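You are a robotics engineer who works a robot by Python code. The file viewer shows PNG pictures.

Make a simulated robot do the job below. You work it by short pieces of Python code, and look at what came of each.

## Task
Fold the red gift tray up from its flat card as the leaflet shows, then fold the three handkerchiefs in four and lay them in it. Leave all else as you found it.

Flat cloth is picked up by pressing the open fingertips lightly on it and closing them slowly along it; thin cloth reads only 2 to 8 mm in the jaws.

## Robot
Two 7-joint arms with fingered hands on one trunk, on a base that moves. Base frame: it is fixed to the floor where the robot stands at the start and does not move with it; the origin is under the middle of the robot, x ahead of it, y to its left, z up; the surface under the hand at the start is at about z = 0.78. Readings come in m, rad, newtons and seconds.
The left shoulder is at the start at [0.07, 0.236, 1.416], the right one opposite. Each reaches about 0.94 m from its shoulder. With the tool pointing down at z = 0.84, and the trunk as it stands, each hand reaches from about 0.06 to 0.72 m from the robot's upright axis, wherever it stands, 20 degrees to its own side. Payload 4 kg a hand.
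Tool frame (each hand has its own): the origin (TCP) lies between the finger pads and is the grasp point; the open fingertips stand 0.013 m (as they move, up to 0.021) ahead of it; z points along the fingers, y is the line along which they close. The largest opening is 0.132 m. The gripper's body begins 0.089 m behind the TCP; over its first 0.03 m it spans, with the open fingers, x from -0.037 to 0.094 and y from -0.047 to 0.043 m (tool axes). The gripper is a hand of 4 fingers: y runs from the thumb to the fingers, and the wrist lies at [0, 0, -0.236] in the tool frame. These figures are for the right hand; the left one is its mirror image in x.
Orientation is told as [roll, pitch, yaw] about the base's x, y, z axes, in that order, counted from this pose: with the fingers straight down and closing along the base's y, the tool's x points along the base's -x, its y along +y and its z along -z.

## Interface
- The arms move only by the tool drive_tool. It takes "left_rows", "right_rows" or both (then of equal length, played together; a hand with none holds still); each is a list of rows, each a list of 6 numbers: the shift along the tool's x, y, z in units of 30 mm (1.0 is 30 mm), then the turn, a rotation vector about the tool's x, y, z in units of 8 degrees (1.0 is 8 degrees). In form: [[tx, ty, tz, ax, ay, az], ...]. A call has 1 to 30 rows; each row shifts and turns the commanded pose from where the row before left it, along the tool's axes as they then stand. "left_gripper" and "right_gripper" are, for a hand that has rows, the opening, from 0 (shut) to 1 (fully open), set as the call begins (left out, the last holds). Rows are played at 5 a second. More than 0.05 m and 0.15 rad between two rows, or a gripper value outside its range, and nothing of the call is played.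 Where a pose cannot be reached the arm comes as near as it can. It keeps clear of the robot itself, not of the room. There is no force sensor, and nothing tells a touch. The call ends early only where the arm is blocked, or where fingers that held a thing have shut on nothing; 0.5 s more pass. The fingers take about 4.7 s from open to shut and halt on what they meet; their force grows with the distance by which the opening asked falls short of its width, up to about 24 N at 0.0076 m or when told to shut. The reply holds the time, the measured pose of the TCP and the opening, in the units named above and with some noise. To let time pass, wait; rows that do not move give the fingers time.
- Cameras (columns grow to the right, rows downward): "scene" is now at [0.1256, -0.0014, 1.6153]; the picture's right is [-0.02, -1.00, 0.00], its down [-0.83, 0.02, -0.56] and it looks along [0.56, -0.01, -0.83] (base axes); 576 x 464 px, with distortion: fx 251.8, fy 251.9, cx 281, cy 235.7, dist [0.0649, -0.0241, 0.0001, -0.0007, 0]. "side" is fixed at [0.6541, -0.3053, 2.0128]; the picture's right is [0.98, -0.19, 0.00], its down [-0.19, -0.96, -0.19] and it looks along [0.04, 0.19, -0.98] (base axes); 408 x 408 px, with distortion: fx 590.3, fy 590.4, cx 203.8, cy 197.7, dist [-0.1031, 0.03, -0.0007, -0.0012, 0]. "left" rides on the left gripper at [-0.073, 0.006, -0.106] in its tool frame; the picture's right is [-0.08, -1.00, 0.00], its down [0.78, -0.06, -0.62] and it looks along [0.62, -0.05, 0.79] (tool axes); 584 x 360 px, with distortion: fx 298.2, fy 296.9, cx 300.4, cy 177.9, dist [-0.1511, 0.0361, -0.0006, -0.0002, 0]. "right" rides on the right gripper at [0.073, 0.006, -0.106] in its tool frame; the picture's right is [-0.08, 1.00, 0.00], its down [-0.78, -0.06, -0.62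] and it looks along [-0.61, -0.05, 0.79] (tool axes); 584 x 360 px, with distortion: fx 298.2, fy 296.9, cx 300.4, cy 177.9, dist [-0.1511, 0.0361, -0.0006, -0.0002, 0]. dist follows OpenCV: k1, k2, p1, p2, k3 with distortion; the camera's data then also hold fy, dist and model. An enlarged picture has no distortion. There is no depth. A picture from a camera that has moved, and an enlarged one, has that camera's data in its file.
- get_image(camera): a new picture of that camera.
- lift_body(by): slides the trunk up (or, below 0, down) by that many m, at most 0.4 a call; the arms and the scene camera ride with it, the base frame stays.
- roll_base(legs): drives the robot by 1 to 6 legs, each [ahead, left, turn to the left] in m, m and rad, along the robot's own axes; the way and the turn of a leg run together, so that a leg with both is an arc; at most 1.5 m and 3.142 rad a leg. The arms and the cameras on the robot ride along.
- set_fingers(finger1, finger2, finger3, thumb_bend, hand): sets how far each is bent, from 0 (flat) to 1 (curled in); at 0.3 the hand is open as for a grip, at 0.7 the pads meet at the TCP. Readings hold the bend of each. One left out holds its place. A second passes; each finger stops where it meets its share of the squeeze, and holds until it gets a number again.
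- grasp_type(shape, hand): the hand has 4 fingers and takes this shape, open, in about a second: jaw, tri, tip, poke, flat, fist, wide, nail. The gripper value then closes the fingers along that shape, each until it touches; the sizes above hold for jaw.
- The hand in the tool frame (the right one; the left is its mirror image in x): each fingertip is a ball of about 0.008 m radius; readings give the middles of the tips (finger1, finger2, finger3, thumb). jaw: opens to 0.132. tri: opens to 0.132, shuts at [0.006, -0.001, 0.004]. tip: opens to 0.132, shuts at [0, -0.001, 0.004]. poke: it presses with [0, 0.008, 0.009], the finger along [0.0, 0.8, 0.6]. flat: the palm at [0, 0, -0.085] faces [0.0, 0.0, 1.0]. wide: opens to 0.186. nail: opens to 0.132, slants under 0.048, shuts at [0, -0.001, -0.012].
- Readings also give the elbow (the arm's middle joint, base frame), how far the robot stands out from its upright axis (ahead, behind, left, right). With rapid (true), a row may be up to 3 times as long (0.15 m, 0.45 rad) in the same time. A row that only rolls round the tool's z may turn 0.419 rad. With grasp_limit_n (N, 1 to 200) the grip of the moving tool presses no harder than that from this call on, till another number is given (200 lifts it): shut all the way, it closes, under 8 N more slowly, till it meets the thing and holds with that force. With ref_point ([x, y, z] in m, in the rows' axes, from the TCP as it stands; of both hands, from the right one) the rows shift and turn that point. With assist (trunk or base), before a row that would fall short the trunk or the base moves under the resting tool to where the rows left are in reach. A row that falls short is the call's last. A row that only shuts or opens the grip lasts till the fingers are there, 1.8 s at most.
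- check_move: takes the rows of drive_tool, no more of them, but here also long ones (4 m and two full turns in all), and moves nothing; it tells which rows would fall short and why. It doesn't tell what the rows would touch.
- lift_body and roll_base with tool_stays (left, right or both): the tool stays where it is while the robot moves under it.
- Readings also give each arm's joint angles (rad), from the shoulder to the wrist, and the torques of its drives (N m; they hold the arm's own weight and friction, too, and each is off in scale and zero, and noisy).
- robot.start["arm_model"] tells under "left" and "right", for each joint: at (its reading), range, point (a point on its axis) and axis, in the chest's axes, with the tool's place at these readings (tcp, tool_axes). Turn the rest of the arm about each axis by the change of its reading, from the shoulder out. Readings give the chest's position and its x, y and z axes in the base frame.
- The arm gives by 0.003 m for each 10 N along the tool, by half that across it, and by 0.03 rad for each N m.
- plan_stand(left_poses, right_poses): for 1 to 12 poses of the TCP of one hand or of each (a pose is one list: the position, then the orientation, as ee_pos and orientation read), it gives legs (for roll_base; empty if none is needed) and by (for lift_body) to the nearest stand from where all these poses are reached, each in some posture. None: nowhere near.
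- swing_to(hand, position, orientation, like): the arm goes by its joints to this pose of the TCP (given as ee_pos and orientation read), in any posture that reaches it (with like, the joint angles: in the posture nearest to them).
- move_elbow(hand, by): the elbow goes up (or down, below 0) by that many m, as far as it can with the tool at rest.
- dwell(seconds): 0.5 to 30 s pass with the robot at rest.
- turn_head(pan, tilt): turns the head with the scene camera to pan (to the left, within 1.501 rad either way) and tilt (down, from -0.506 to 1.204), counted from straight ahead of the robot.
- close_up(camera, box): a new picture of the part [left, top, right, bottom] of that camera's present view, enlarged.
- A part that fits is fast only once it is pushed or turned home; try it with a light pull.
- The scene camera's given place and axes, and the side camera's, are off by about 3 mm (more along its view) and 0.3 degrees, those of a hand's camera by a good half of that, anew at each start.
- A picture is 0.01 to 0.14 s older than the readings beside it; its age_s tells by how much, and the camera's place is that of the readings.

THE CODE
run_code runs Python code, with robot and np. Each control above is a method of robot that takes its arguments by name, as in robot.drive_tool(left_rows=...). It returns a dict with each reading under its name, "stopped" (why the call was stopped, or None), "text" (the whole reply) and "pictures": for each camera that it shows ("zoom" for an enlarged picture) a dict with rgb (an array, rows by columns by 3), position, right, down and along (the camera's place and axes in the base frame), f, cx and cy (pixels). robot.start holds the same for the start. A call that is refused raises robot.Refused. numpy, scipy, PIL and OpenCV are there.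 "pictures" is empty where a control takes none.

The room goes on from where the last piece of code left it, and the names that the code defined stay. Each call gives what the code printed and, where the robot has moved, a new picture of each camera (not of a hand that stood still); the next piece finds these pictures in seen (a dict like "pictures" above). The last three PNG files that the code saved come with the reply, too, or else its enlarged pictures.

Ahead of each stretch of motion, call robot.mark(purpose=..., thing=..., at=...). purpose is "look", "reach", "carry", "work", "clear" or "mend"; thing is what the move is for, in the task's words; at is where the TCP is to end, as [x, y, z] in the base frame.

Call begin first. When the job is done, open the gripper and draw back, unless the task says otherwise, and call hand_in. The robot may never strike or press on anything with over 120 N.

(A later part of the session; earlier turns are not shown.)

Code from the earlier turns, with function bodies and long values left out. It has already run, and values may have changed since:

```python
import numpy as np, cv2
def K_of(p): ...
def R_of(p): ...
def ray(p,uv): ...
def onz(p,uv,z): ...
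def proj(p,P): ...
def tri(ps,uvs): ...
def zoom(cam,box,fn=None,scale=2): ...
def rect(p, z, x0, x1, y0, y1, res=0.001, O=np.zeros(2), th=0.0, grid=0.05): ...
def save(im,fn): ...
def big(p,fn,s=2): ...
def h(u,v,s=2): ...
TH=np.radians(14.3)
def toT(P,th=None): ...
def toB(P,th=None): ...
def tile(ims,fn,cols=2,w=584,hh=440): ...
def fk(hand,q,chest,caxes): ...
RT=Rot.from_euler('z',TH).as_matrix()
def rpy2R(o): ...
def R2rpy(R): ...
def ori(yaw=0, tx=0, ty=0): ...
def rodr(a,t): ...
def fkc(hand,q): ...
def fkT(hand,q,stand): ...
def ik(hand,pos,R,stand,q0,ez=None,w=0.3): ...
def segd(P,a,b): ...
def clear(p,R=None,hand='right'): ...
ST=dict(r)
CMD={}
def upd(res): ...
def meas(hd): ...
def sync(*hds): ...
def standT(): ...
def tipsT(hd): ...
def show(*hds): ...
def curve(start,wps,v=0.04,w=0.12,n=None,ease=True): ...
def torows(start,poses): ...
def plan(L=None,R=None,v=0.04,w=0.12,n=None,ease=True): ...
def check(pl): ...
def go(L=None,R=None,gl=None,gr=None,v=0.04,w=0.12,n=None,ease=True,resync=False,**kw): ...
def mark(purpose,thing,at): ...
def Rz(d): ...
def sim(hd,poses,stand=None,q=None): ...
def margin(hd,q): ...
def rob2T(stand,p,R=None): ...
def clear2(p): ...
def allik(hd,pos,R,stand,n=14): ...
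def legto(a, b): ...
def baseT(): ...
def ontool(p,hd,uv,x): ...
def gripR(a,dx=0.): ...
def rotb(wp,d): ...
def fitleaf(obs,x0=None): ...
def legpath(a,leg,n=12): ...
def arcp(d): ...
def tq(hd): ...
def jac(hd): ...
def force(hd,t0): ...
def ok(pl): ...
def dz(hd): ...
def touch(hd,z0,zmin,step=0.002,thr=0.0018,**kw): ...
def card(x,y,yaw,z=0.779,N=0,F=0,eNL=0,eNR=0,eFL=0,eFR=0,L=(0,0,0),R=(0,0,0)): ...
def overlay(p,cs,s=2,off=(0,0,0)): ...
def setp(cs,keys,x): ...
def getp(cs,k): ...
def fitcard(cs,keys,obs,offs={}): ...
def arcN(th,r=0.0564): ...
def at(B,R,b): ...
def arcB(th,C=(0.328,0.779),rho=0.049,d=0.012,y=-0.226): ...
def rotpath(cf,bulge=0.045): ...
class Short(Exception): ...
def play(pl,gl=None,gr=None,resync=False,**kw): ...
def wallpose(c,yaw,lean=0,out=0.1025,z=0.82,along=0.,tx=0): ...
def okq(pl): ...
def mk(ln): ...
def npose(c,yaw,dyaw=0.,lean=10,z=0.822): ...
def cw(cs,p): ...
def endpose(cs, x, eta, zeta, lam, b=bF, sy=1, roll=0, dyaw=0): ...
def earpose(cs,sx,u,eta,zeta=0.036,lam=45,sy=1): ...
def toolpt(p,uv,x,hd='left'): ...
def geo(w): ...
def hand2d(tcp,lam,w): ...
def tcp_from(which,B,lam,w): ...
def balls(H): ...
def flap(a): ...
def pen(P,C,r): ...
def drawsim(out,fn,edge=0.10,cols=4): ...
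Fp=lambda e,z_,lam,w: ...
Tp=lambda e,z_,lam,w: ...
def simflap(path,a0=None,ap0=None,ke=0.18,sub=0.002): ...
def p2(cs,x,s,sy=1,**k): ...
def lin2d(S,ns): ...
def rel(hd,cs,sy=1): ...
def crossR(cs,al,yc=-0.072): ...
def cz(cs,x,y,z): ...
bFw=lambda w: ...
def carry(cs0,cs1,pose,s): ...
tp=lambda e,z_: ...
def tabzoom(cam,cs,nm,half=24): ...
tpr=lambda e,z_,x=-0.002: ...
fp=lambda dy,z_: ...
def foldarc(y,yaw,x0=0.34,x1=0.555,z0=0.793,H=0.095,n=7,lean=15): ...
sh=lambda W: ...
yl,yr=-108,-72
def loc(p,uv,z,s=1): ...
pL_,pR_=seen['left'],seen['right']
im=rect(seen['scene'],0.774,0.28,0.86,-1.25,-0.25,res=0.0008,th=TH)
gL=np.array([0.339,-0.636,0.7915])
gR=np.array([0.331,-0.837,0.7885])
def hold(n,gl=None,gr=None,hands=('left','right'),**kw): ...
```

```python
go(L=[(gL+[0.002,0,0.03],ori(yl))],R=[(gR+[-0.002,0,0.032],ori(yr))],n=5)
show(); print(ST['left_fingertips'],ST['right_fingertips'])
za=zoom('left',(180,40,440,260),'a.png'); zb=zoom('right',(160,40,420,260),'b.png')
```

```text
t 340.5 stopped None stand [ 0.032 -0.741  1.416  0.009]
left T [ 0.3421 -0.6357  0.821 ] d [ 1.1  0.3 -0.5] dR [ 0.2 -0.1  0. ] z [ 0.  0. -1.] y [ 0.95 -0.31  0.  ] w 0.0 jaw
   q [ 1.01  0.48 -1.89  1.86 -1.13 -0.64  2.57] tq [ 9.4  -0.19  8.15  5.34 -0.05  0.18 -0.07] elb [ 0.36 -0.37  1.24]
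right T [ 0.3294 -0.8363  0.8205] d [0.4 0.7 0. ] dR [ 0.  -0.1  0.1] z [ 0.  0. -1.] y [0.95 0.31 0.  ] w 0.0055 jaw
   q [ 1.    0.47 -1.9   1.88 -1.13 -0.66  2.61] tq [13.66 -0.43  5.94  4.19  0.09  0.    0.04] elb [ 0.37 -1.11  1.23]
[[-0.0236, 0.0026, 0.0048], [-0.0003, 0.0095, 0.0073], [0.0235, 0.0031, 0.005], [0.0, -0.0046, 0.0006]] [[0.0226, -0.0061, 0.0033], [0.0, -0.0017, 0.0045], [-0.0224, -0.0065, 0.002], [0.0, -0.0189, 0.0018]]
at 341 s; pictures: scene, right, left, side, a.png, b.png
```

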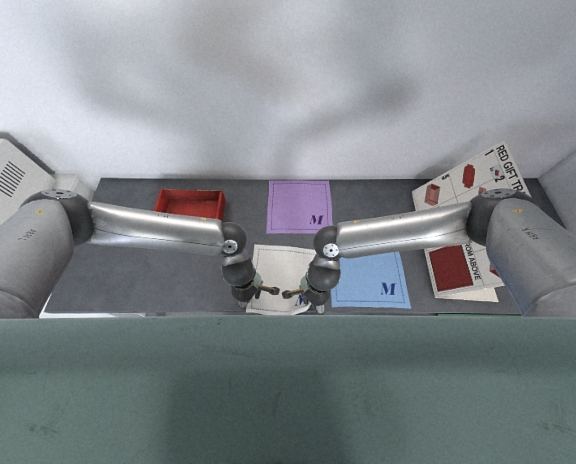

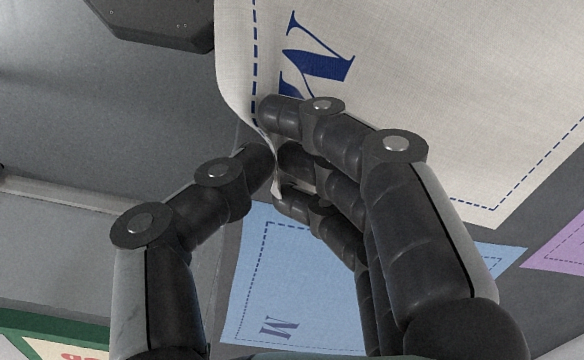

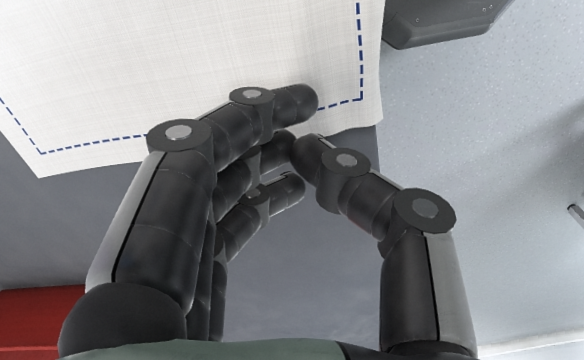

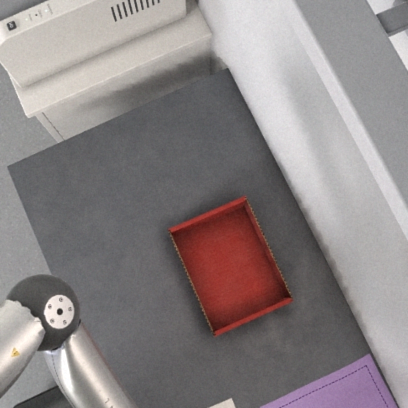

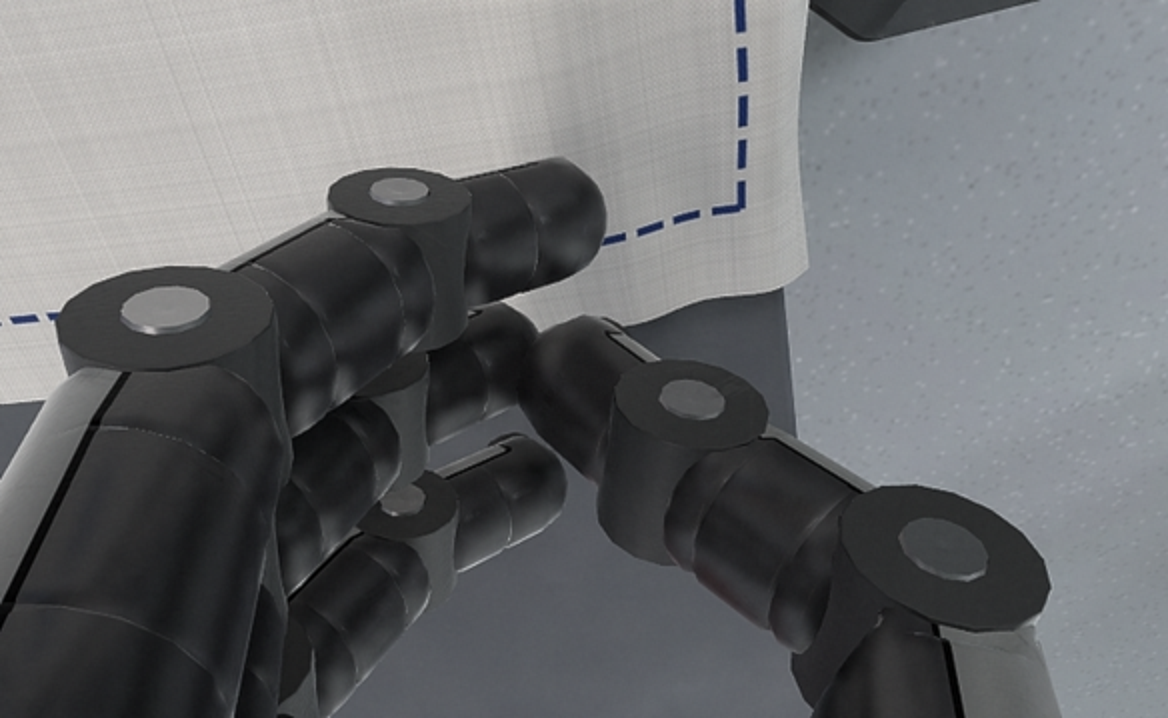

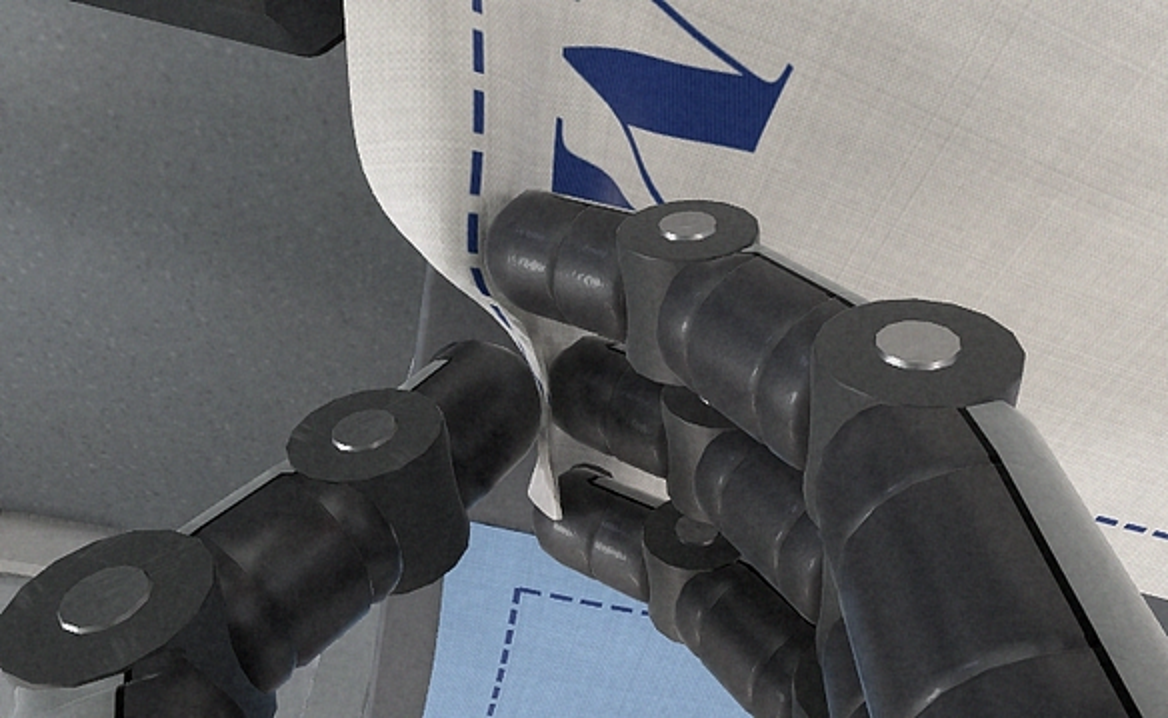

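```python
print(loc(za,(807,268),0.781,2),loc(za,(808,0),0.783,2),loc(za,(0,404),0.779,2),loc(za,(787,290),0.777,2),loc(za,(795,430),0.777,2))
def pose_f(Fxyz,yaw,lam,w):
    R=Rz(yaw+90)@ori(-90,-lam,0); return at(Fxyz,R,np.array([0,w/2+0.0075,0.005]))
yl2=-100; dl=Rz(yl2+90)@np.array([1.,0,0])
F0=np.array([0.330,-0.647,0.7775+0.002+0.009])
Wp=[pose_f(F0+[-0.004,0,0.035],yl2,20,0.03),pose_f(F0+[-0.002,0,0.02],yl2,30,0.045),pose_f(F0+[0,0,-0.001],yl2,30,0.045)]
pl=plan(L=Wp,n=11); print(okq(pl))
for q,_,_,_ in sim('left',pl['left'])[::5]: print(np.round(q,2))
```

```text
[ 0.2988 -0.6251  0.781 ] [ 0.2963 -0.6692  0.783 ] [ 0.456  -0.6313  0.779 ] [ 0.302  -0.6192  0.777 ] [ 0.3029 -0.5864  0.777 ]
(True, '')
[ 1.    0.49 -1.9   1.88 -1.11 -0.68  2.57]
[ 0.94  0.52 -2.09  2.04 -0.75 -1.14  2.57]
[ 0.9   0.4  -2.55  1.89  0.53 -1.25  1.77]
at 341 s; pictures: scene, side
```

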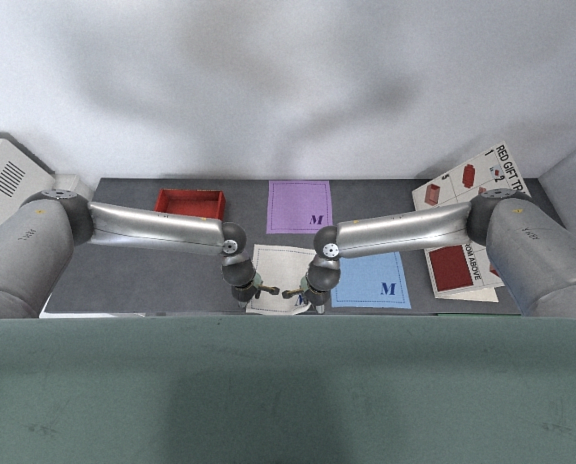

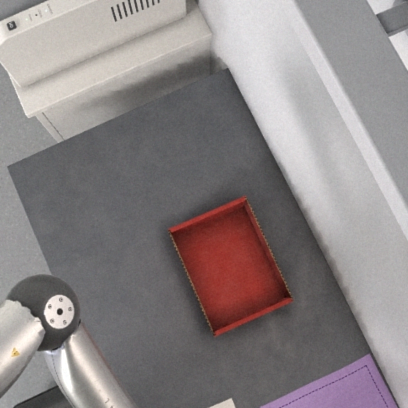

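```python
show()
```

```text
t 340.5 stopped None stand [ 0.032 -0.741  1.416  0.009]
left T [ 0.3421 -0.6357  0.821 ] d [ 1.1  0.3 -0.5] dR [ 0.2 -0.1  0. ] z [ 0.  0. -1.] y [ 0.95 -0.31  0.  ] w 0.0 jaw
   q [ 1.01  0.48 -1.89  1.86 -1.13 -0.64  2.57] tq [ 9.4  -0.19  8.15  5.34 -0.05  0.18 -0.07] elb [ 0.36 -0.37  1.24]
right T [ 0.3294 -0.8363  0.8205] d [0.4 0.7 0. ] dR [ 0.  -0.1  0.1] z [ 0.  0. -1.] y [0.95 0.31 0.  ] w 0.0055 jaw
   q [ 1.    0.47 -1.9   1.88 -1.13 -0.66  2.61] tq [13.66 -0.43  5.94  4.19  0.09  0.    0.04] elb [ 0.37 -1.11  1.23]
at 341 s; pictures: none, as the robot has not moved
```

```python
P={c:robot.get_image(camera=c)['pictures'][c] for c in ('scene','left','right','side')}
big(P['scene'],'s.png',2)
tile([P['left']['rgb'],P['right']['rgb']],'h.png',cols=2,w=876,hh=540)
save(rect(P['scene'],0.776,0.25,0.85,-1.25,-0.25,res=0.001,th=TH),'r.png')
print(Wp,F0,yl2)
```

```text
[(array([ 0.3035, -0.643 ,  0.8205]), array([[ 0.1736,  0.9254,  0.3368],
       [ 0.9848, -0.1632, -0.0594],
       [-0.    ,  0.342 , -0.9397]])), (array([ 0.3   , -0.6421,  0.7978]), array([[ 0.1736,  0.8529,  0.4924],
       [ 0.9848, -0.1504, -0.0868],
       [-0.    ,  0.5   , -0.866 ]])), (array([ 0.302 , -0.6421,  0.7768]), array([[ 0.1736,  0.8529,  0.4924],
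       [ 0.9848, -0.1504, -0.0868],
       [-0.    ,  0.5   , -0.866 ]]))] [ 0.33   -0.647   0.7885] -100
at 341 s; pictures: s.png, h.png, r.png
```

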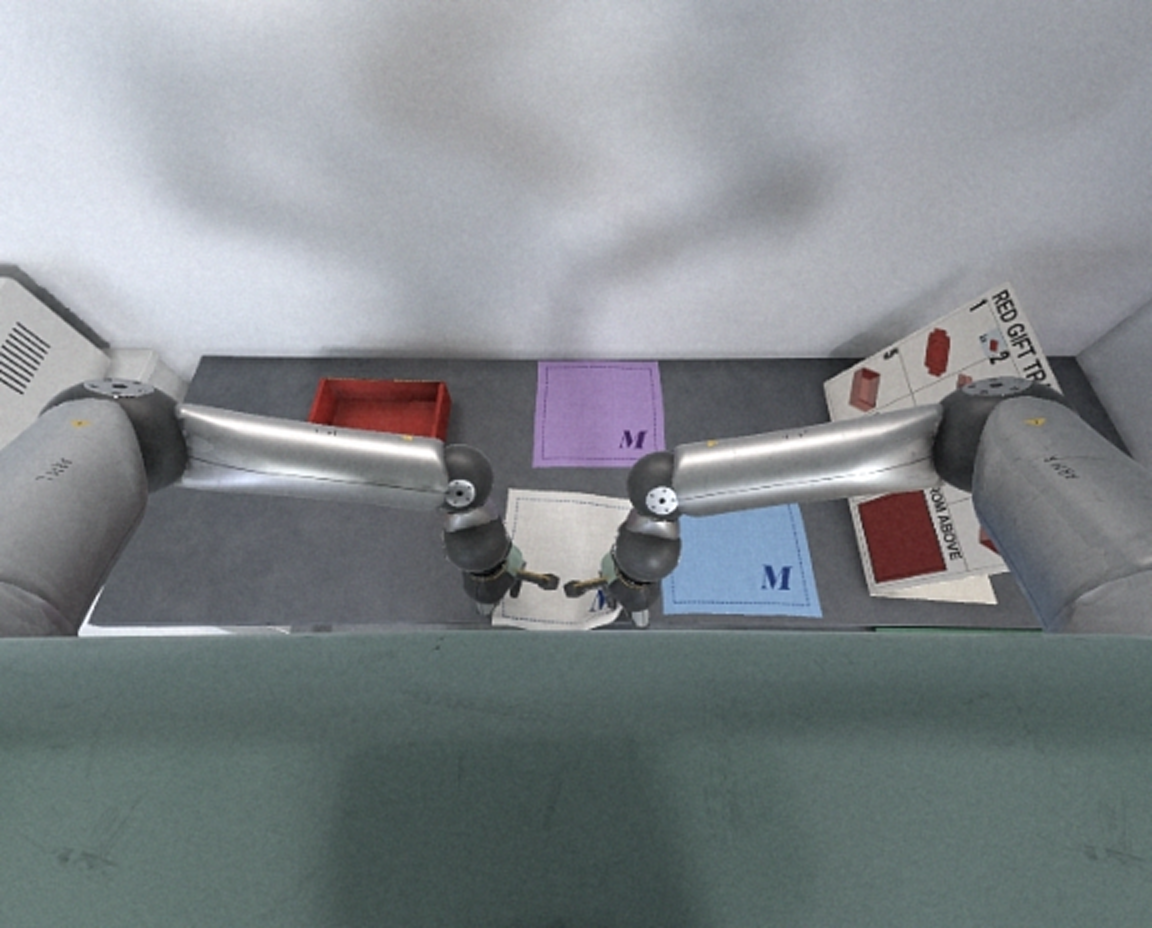

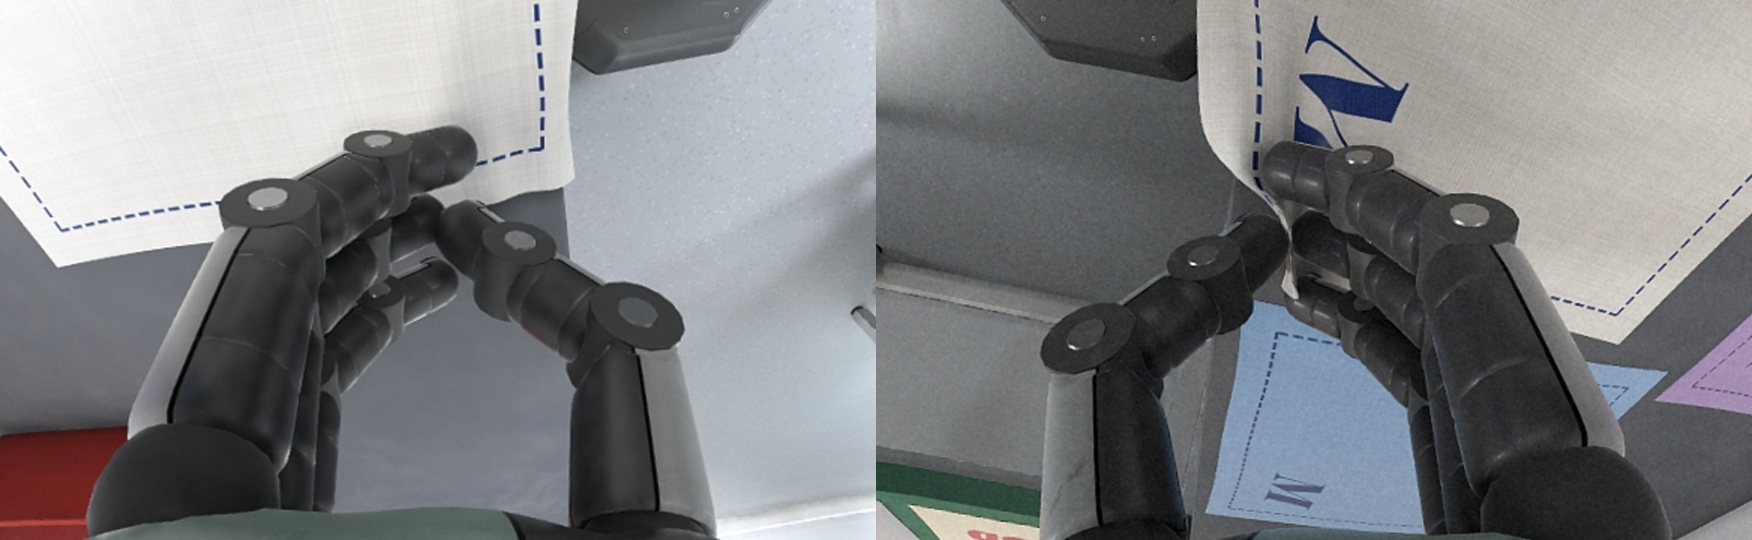

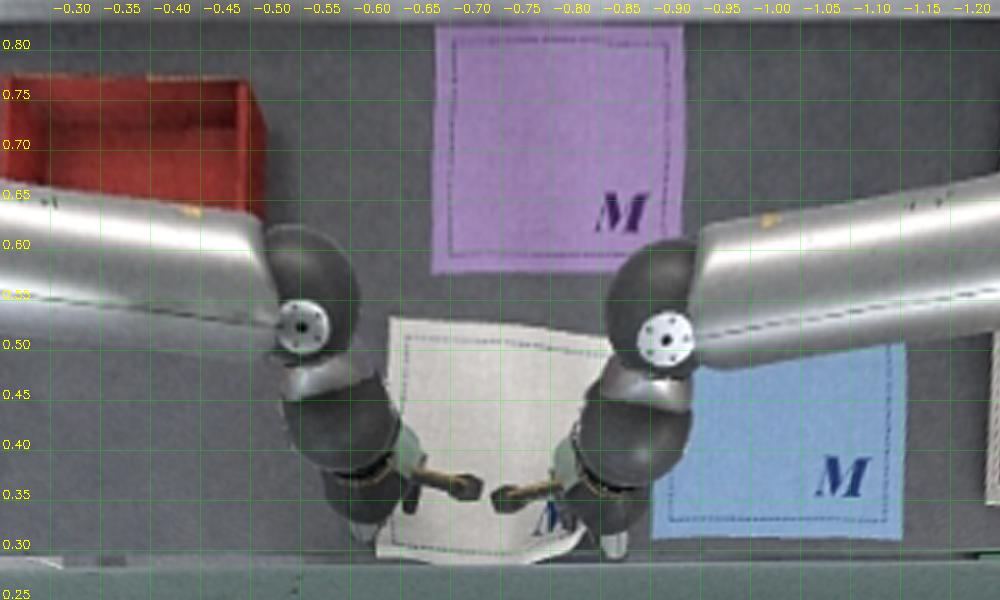

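```python
pl=plan(L=Wp,v=0.02,w=0.1)
print(len(pl['left']),okq(pl))
mark('reach','white handkerchief',Wp[-1][0])
play(pl,gl=0.045/0.132)
show('left'); print(np.round(tipsT('left'),4))
print([k for k in ST.keys()])
p=robot.get_image(camera='left')['pictures']['left']; big(p,'l.png',2)
```

```text
8 (True, '')
t 342.8 stopped None stand [ 0.031 -0.741  1.417  0.009]
left T [ 0.3034 -0.6424  0.7768] d [ 1.5 -0.3 -0. ] dR [ 0.1  0.  -0. ] z [ 0.49 -0.09 -0.87] y [ 0.85 -0.15  0.5 ] w 0.0452 jaw
   q [ 0.86  0.43 -2.52  1.89  0.61 -1.24  1.66] tq [ 5.95  0.57  3.36  7.15  0.52  0.12 -0.15] elb [ 0.33 -0.38  1.19]
[[ 0.3284 -0.67    0.7871]
 [ 0.3319 -0.6464  0.7876]
 [ 0.3361 -0.6249  0.7878]
 [ 0.2787 -0.6378  0.759 ]]
['stopped', 'text', 'clock', 'left_ee_pos', 'left_orientation', 'left_gripper_width', 'left_shape', 'left_bend', 'left_fingertips', 'left_joint angles', 'left_joint torques', 'left_elbow', 'right_ee_pos', 'right_orientation', 'right_gripper_width', 'right_shape', 'right_bend', 'right_fingertips', 'right_joint angles', 'right_joint torques', 'right_elbow', 'trunk travel left (down, up)', 'robot x, y, heading', 'stands out', 'chest position', 'chest axes', 'head pan, tilt', 'pictures', "left joints allow a turn about the tool's z of", "right joints allow a turn about the tool's z of", 'left hand out of reach, approached as far as the arm can', 'taken']
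at 343 s; pictures: scene, left, side, l.png
```

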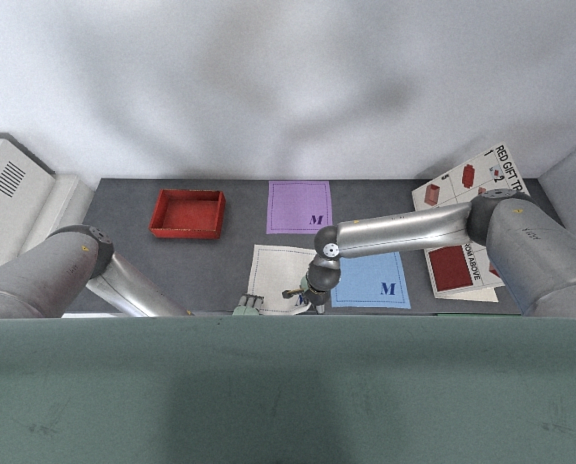

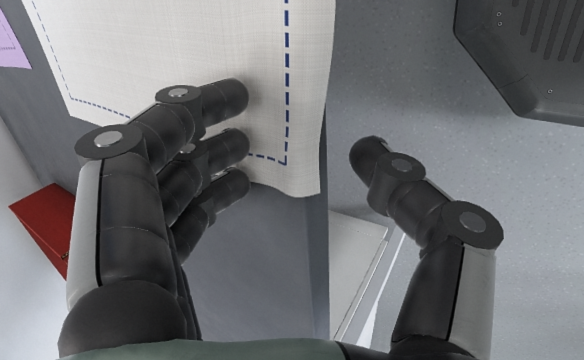

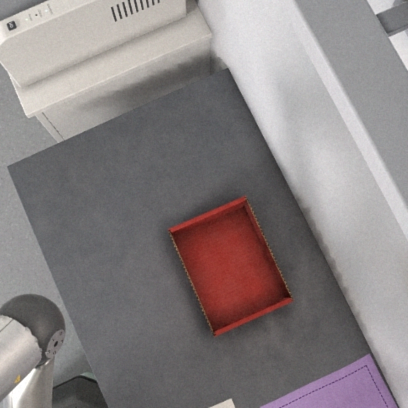

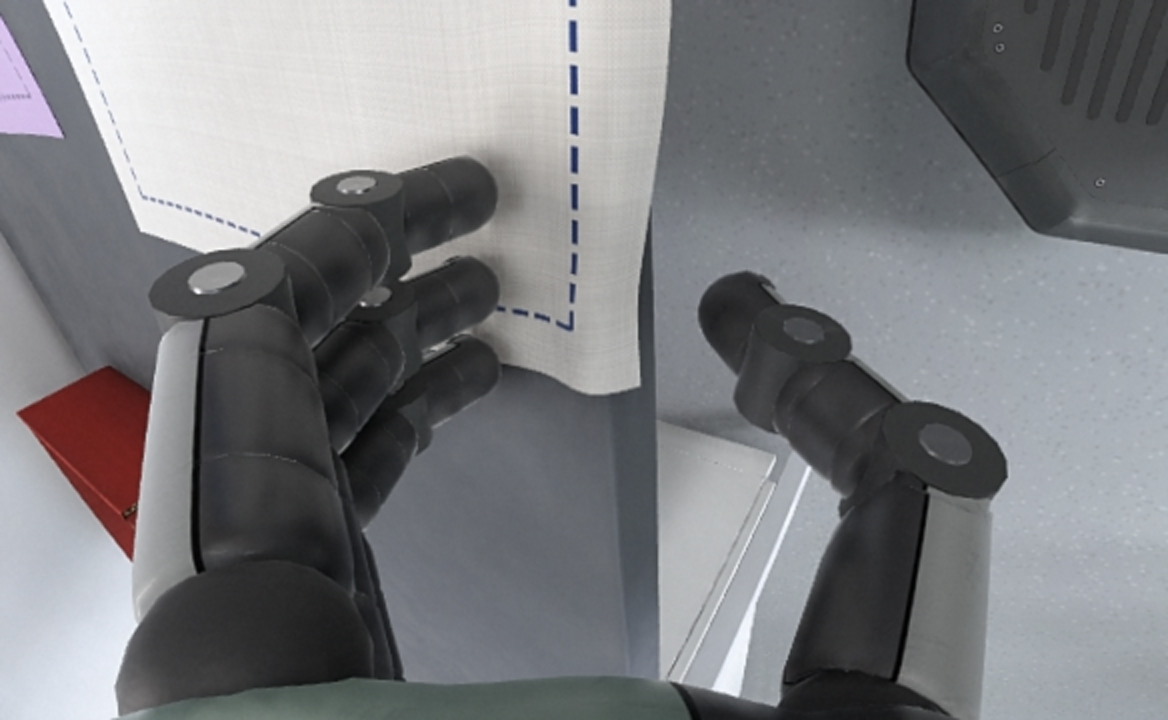

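```python
t0=tq('left')
mark('work','white handkerchief',CMD['left'][0]+[0,0,-0.0025])
go(L=[CMD['left'][0]+np.array([0,0,-0.0025])],n=1)
show('left'); print(np.round(tipsT('left'),4), force('left',t0))
p=robot.get_image(camera='left')['pictures']['left']; big(p,'l.png',2)
```

```text
t 343.5 stopped None stand [ 0.03  -0.74   1.416  0.009]
left T [ 0.3031 -0.6428  0.7759] d [ 1.2 -0.7  1.6] dR [-0.1 -0.4  0.1] z [ 0.5  -0.09 -0.86] y [ 0.85 -0.15  0.51] w 0.0461 jaw
   q [ 0.85  0.42 -2.52  1.88  0.66 -1.24  1.62] tq [ 5.61  1.13  3.04  5.77  0.26  0.29 -0.21] elb [ 0.32 -0.38  1.18]
[[ 0.3278 -0.6701  0.7875]
 [ 0.3319 -0.648   0.787 ]
 [ 0.3372 -0.6255  0.7877]
 [ 0.2785 -0.6384  0.7579]] [-1.4047  0.6017  5.9315]
at 343 s; pictures: scene, side, l.png
```

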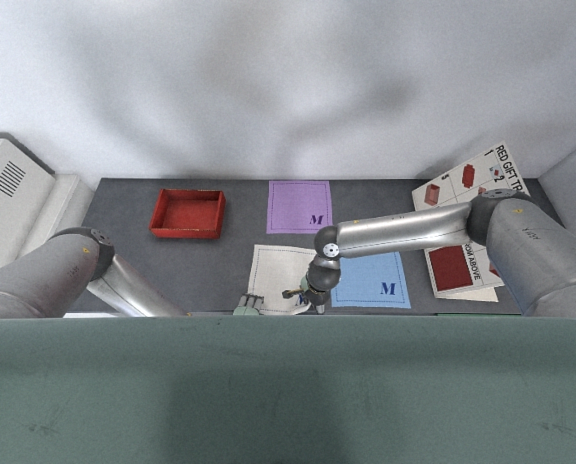

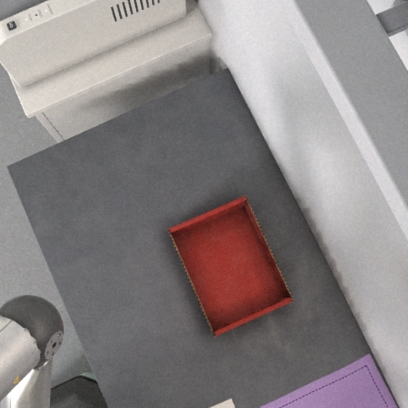

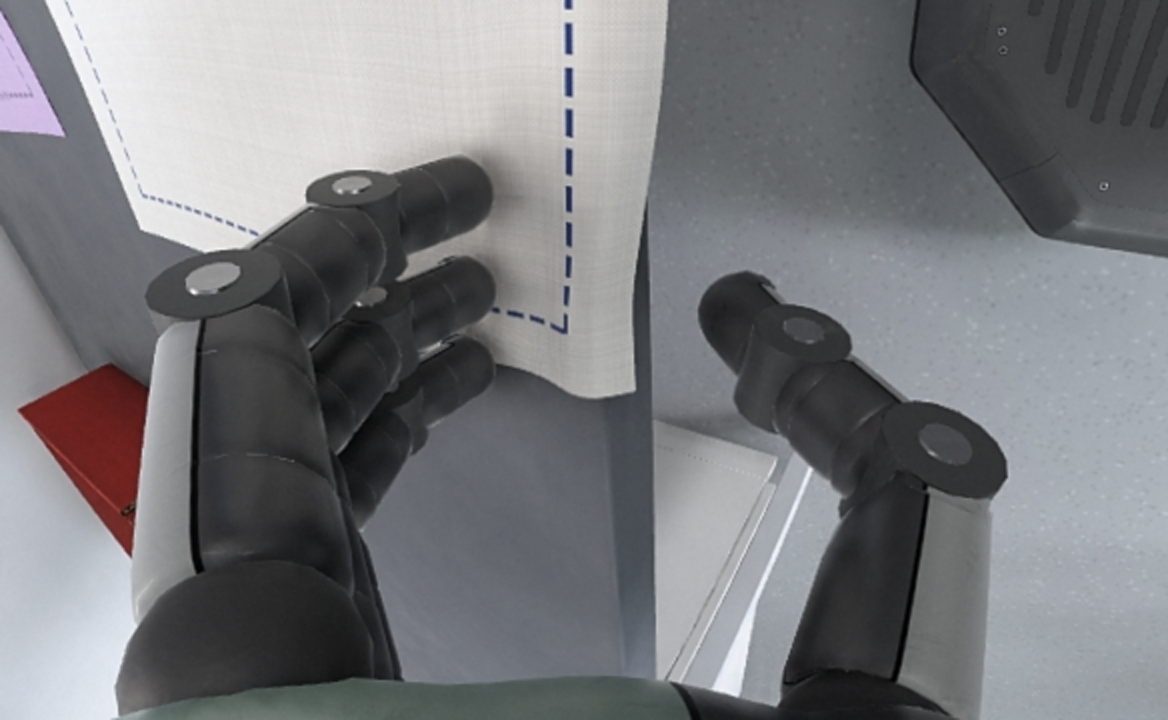

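```python
y=F0[1]
mark('work','white handkerchief',pose_f([0.306,y,0.790],yl2,30,0)[0])
go(L=[pose_f([0.3095,y+0.003,0.7857],yl2,30,0.045)],n=3,ease=False)
p1=robot.get_image(camera='left')['pictures']['left']; print(np.round(tipsT('left'),4), force('left',t0))
rows=[pose_f([0.3095-0.004*u,y+0.003,0.7865+0.004*u],yl2,30,0.045*(1-u)) for u in np.linspace(0,1,9)[1:]]
rows+= [rows[-1]]*2
play({'left':rows},gl=0)
show('left'); print(np.round(tipsT('left'),4), force('left',t0))
p=robot.get_image(camera='left')['pictures']['left']; tile([p1['rgb'],p['rgb']],'l.png',cols=2,w=876,hh=540)
```

```text
[[ 0.309  -0.6669  0.7877]
 [ 0.3131 -0.6448  0.7872]
 [ 0.3188 -0.622   0.7871]
 [ 0.2597 -0.6352  0.758 ]] [ 2.2434 -0.2834  4.9763]
t 347.3 stopped None stand [ 0.031 -0.741  1.417  0.009]
left T [ 0.2973 -0.6425  0.7916] d [ 0.7 -0.1  0.5] dR [-0.1 -0.1  0.1] z [ 0.49 -0.09 -0.87] y [ 0.85 -0.15  0.5 ] w 0.0009 jaw
   q [ 0.69  0.52 -2.37  1.92  0.92 -1.2   1.2 ] tq [ 4.31  1.25  2.99  8.38  0.4   0.24 -0.13] elb [ 0.28 -0.35  1.16]
[[ 0.2989 -0.6668  0.788 ]
 [ 0.3063 -0.6444  0.7894]
 [ 0.33   -0.6246  0.8036]
 [ 0.2914 -0.6414  0.7816]] [ 2.7381 -0.6847 -2.6884]
at 348 s; pictures: scene, left, side, l.png
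```

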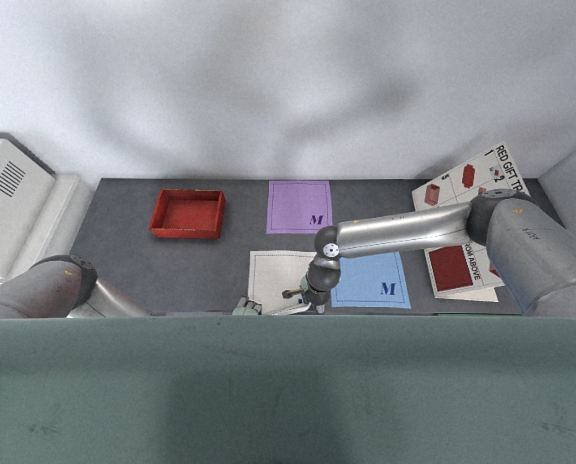

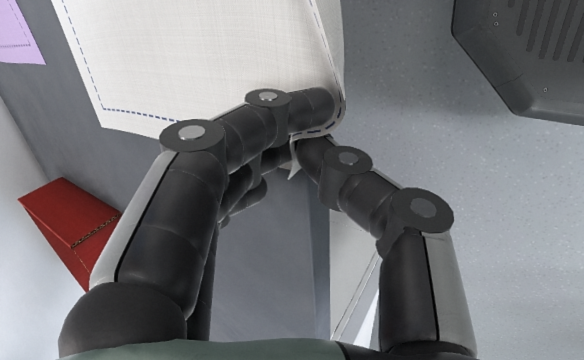

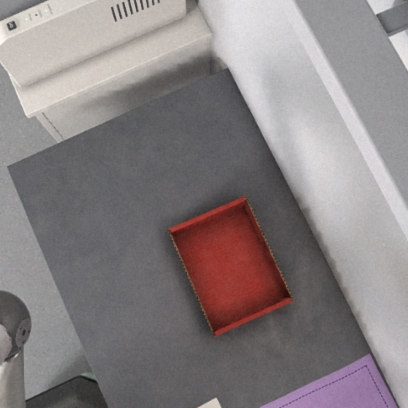

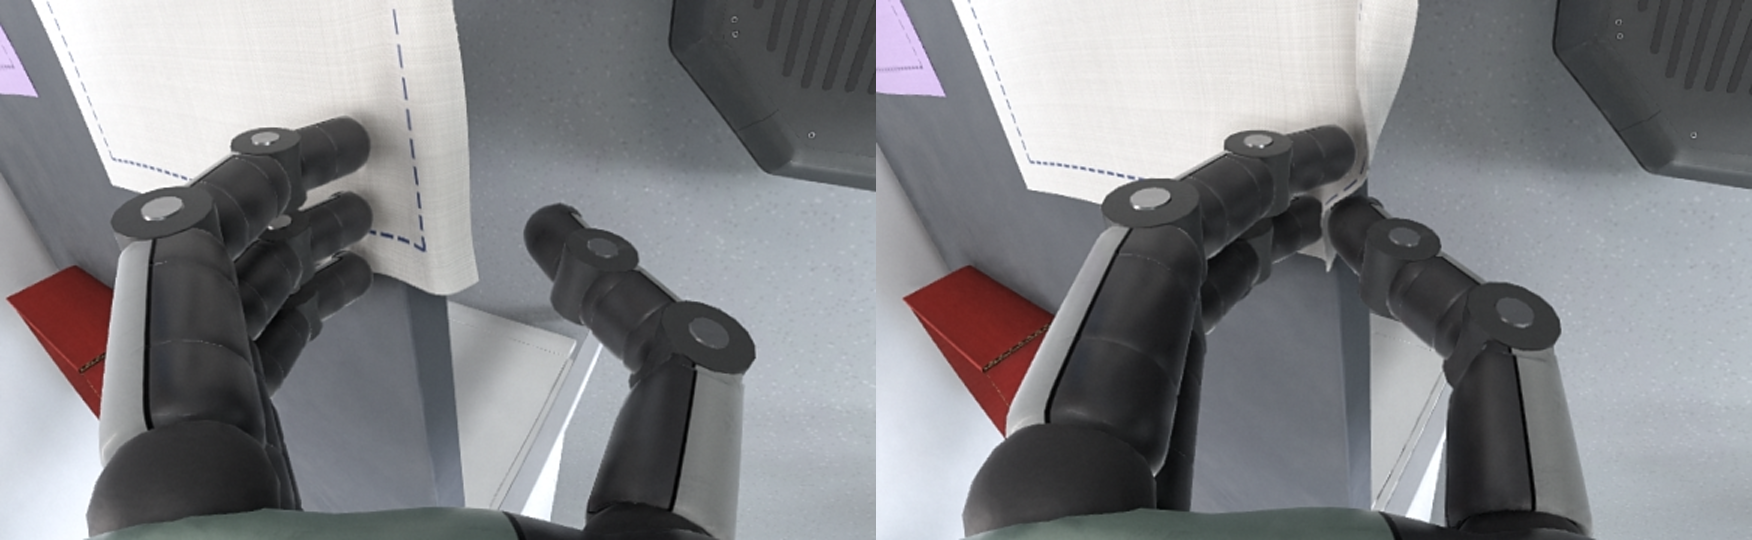

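```python
save(rect(seen['scene'],0.776,0.25,0.65,-1.0,-0.55,res=0.0005,th=TH),'r0.png')
tgt=(np.array([0.338,-0.638,0.8235]),ori(-108))
mark('work','white handkerchief',tgt[0])
pl=plan(L=[(np.array([0.305,-0.642,0.806]),Rz(-12)@ori(-90,-22,0)),tgt],v=0.015,w=0.1)
print(len(pl['left']))
play(pl)
show(); print(np.round(tipsT('left'),4))
P={c:robot.get_image(camera=c)['pictures'][c] for c in ('scene','left','right')}
tile([P['left']['rgb'],P['right']['rgb']],'h.png',cols=2,w=876,hh=540)
save(rect(P['scene'],0.776,0.25,0.65,-1.0,-0.55,res=0.0005,th=TH),'r.png')
```

```text
7
t 350.2 stopped None stand [ 0.031 -0.741  1.415  0.009]
left T [ 0.3372 -0.6389  0.8223] d [-0.8 -0.9 -1.2] dR [-0.2  0.4  0.1] z [-0.01 -0.   -1.  ] y [ 0.95 -0.31 -0.  ] w 0.0 jaw
   q [-0.24 -0.15 -0.04  1.82 -1.45 -1.72  1.13] tq [ 2.19 -1.15 -0.25 10.29 -0.08 -0.53 -0.15] elb [ 0.05 -0.56  1.07]
right T [ 0.3297 -0.8355  0.8205] d [0.7 1.5 0. ] dR [ 0.3 -0.   0. ] z [ 0.  0. -1.] y [0.95 0.31 0.  ] w 0.0041 jaw
   q [ 1.    0.47 -1.9   1.88 -1.13 -0.66  2.61] tq [13.83  2.43  4.64  3.53 -1.02 -0.3  -0.01] elb [ 0.37 -1.1   1.23]
[[ 0.3224 -0.6586  0.8218]
 [ 0.3489 -0.643   0.8127]
 [ 0.3571 -0.6207  0.82  ]
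 [ 0.3383 -0.6389  0.8216]]
at 350 s; pictures: scene, left, side, r0.png, h.png, r.png
```

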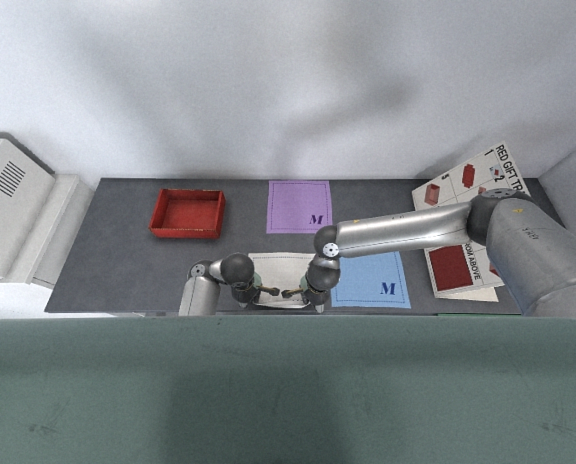

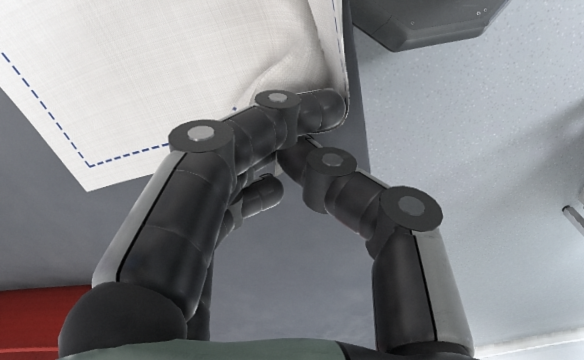

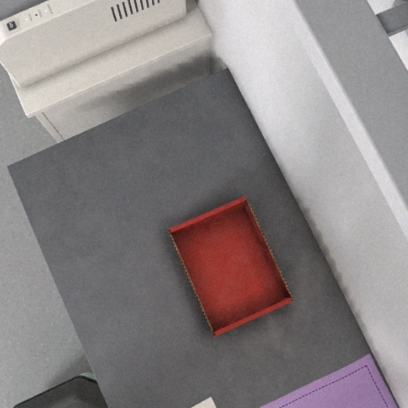

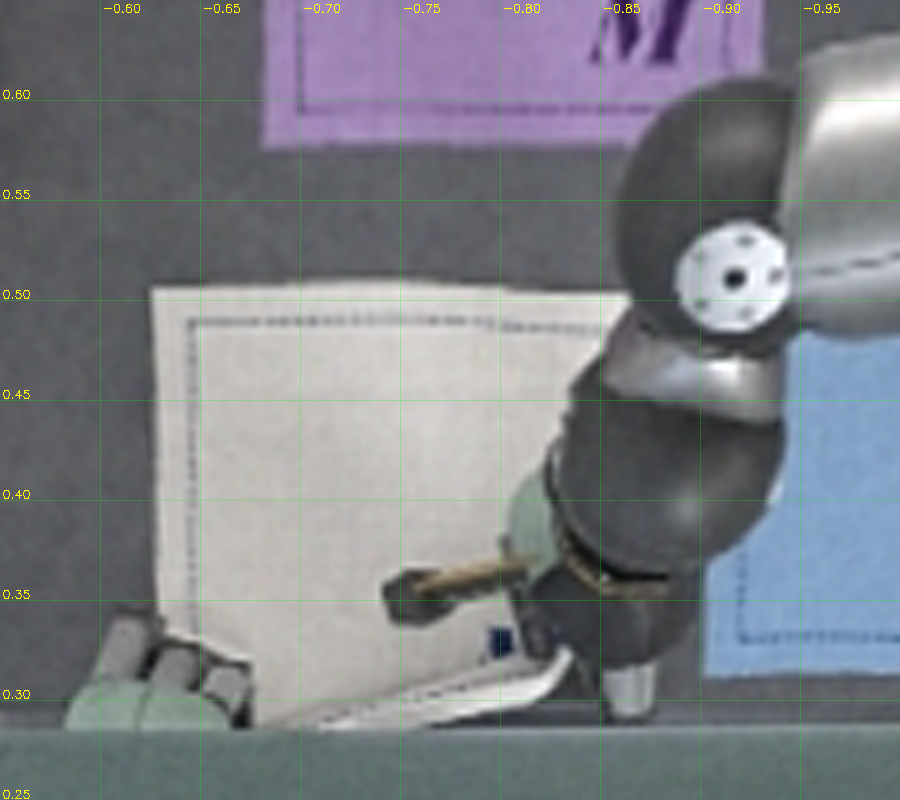

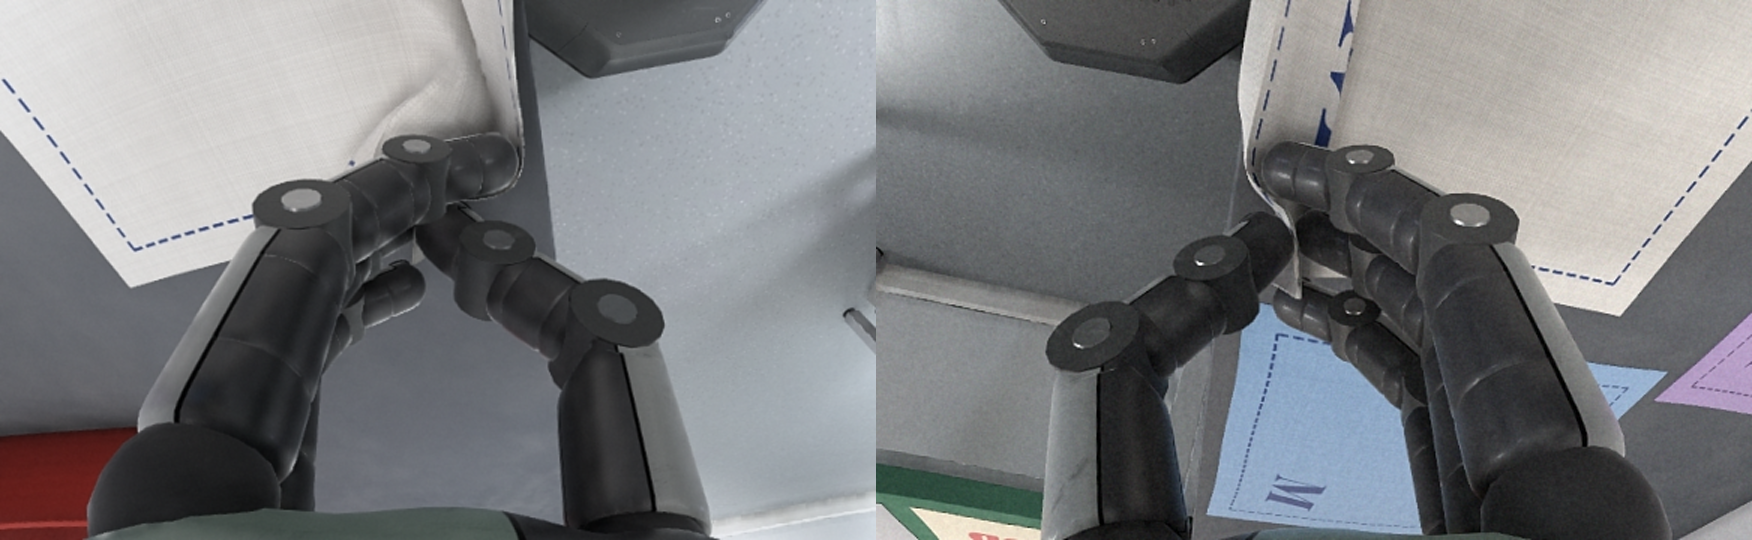

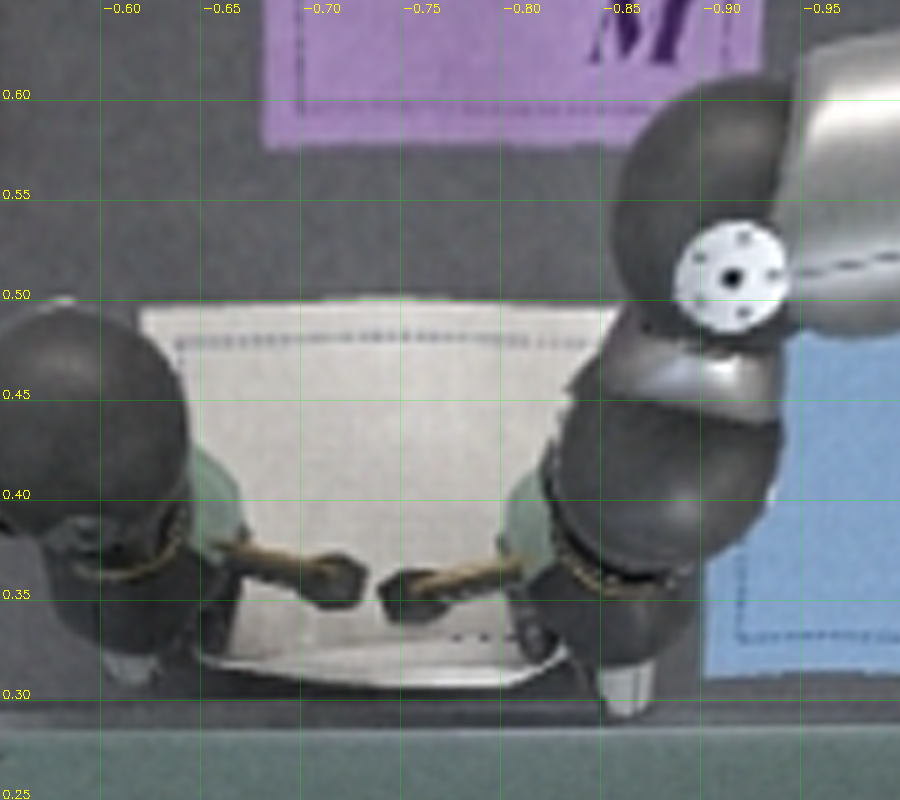

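```python
print('far-left',loc(P['left'],(85,191.5),0.778),'far-right',loc(P['right'],(494.7,210),0.775))
print(np.round(tipsT('right'),4))
zl=zoom('left',(200,60,400,240)); zr=zoom('right',(200,60,400,240)); tile([zl['rgb'],zr['rgb']],'z.png',cols=2,w=800,hh=720)
def arc1(hd,y,yaw,xe,lean,dz=0,dx=0):
    return [(np.array([0.345+dx,y,0.862+dz]),ori(yaw,0,0)),(np.array([0.385+dx,y,0.874+dz]),ori(yaw,lean*0.3,0)),(np.array([0.43+dx,y,0.858+dz]),ori(yaw,lean*0.7,0)),(np.array([xe,y,0.806+dz]),ori(yaw,lean,0))]
for lean in (0,15,25):
    pl=plan(L=arc1('left',-0.641,-108,0.475,lean),R=arc1('right',-0.836,-72,0.468,lean,-0.003,-0.008),v=0.02,w=0.1)
    print(lean,len(pl['left']),okq(pl))
```

```text
far-left [ 0.5009 -0.62    0.778 ] far-right [ 0.4907 -0.8764  0.775 ]
[[ 0.317  -0.8159  0.8173]
 [ 0.329  -0.8361  0.8157]
 [ 0.3281 -0.8595  0.8197]
 [ 0.3128 -0.8408  0.8188]]
0 11 (True, '')
15 11 (True, '')
25 11 (True, '')
at 350 s; pictures: scene, side, z.png
```

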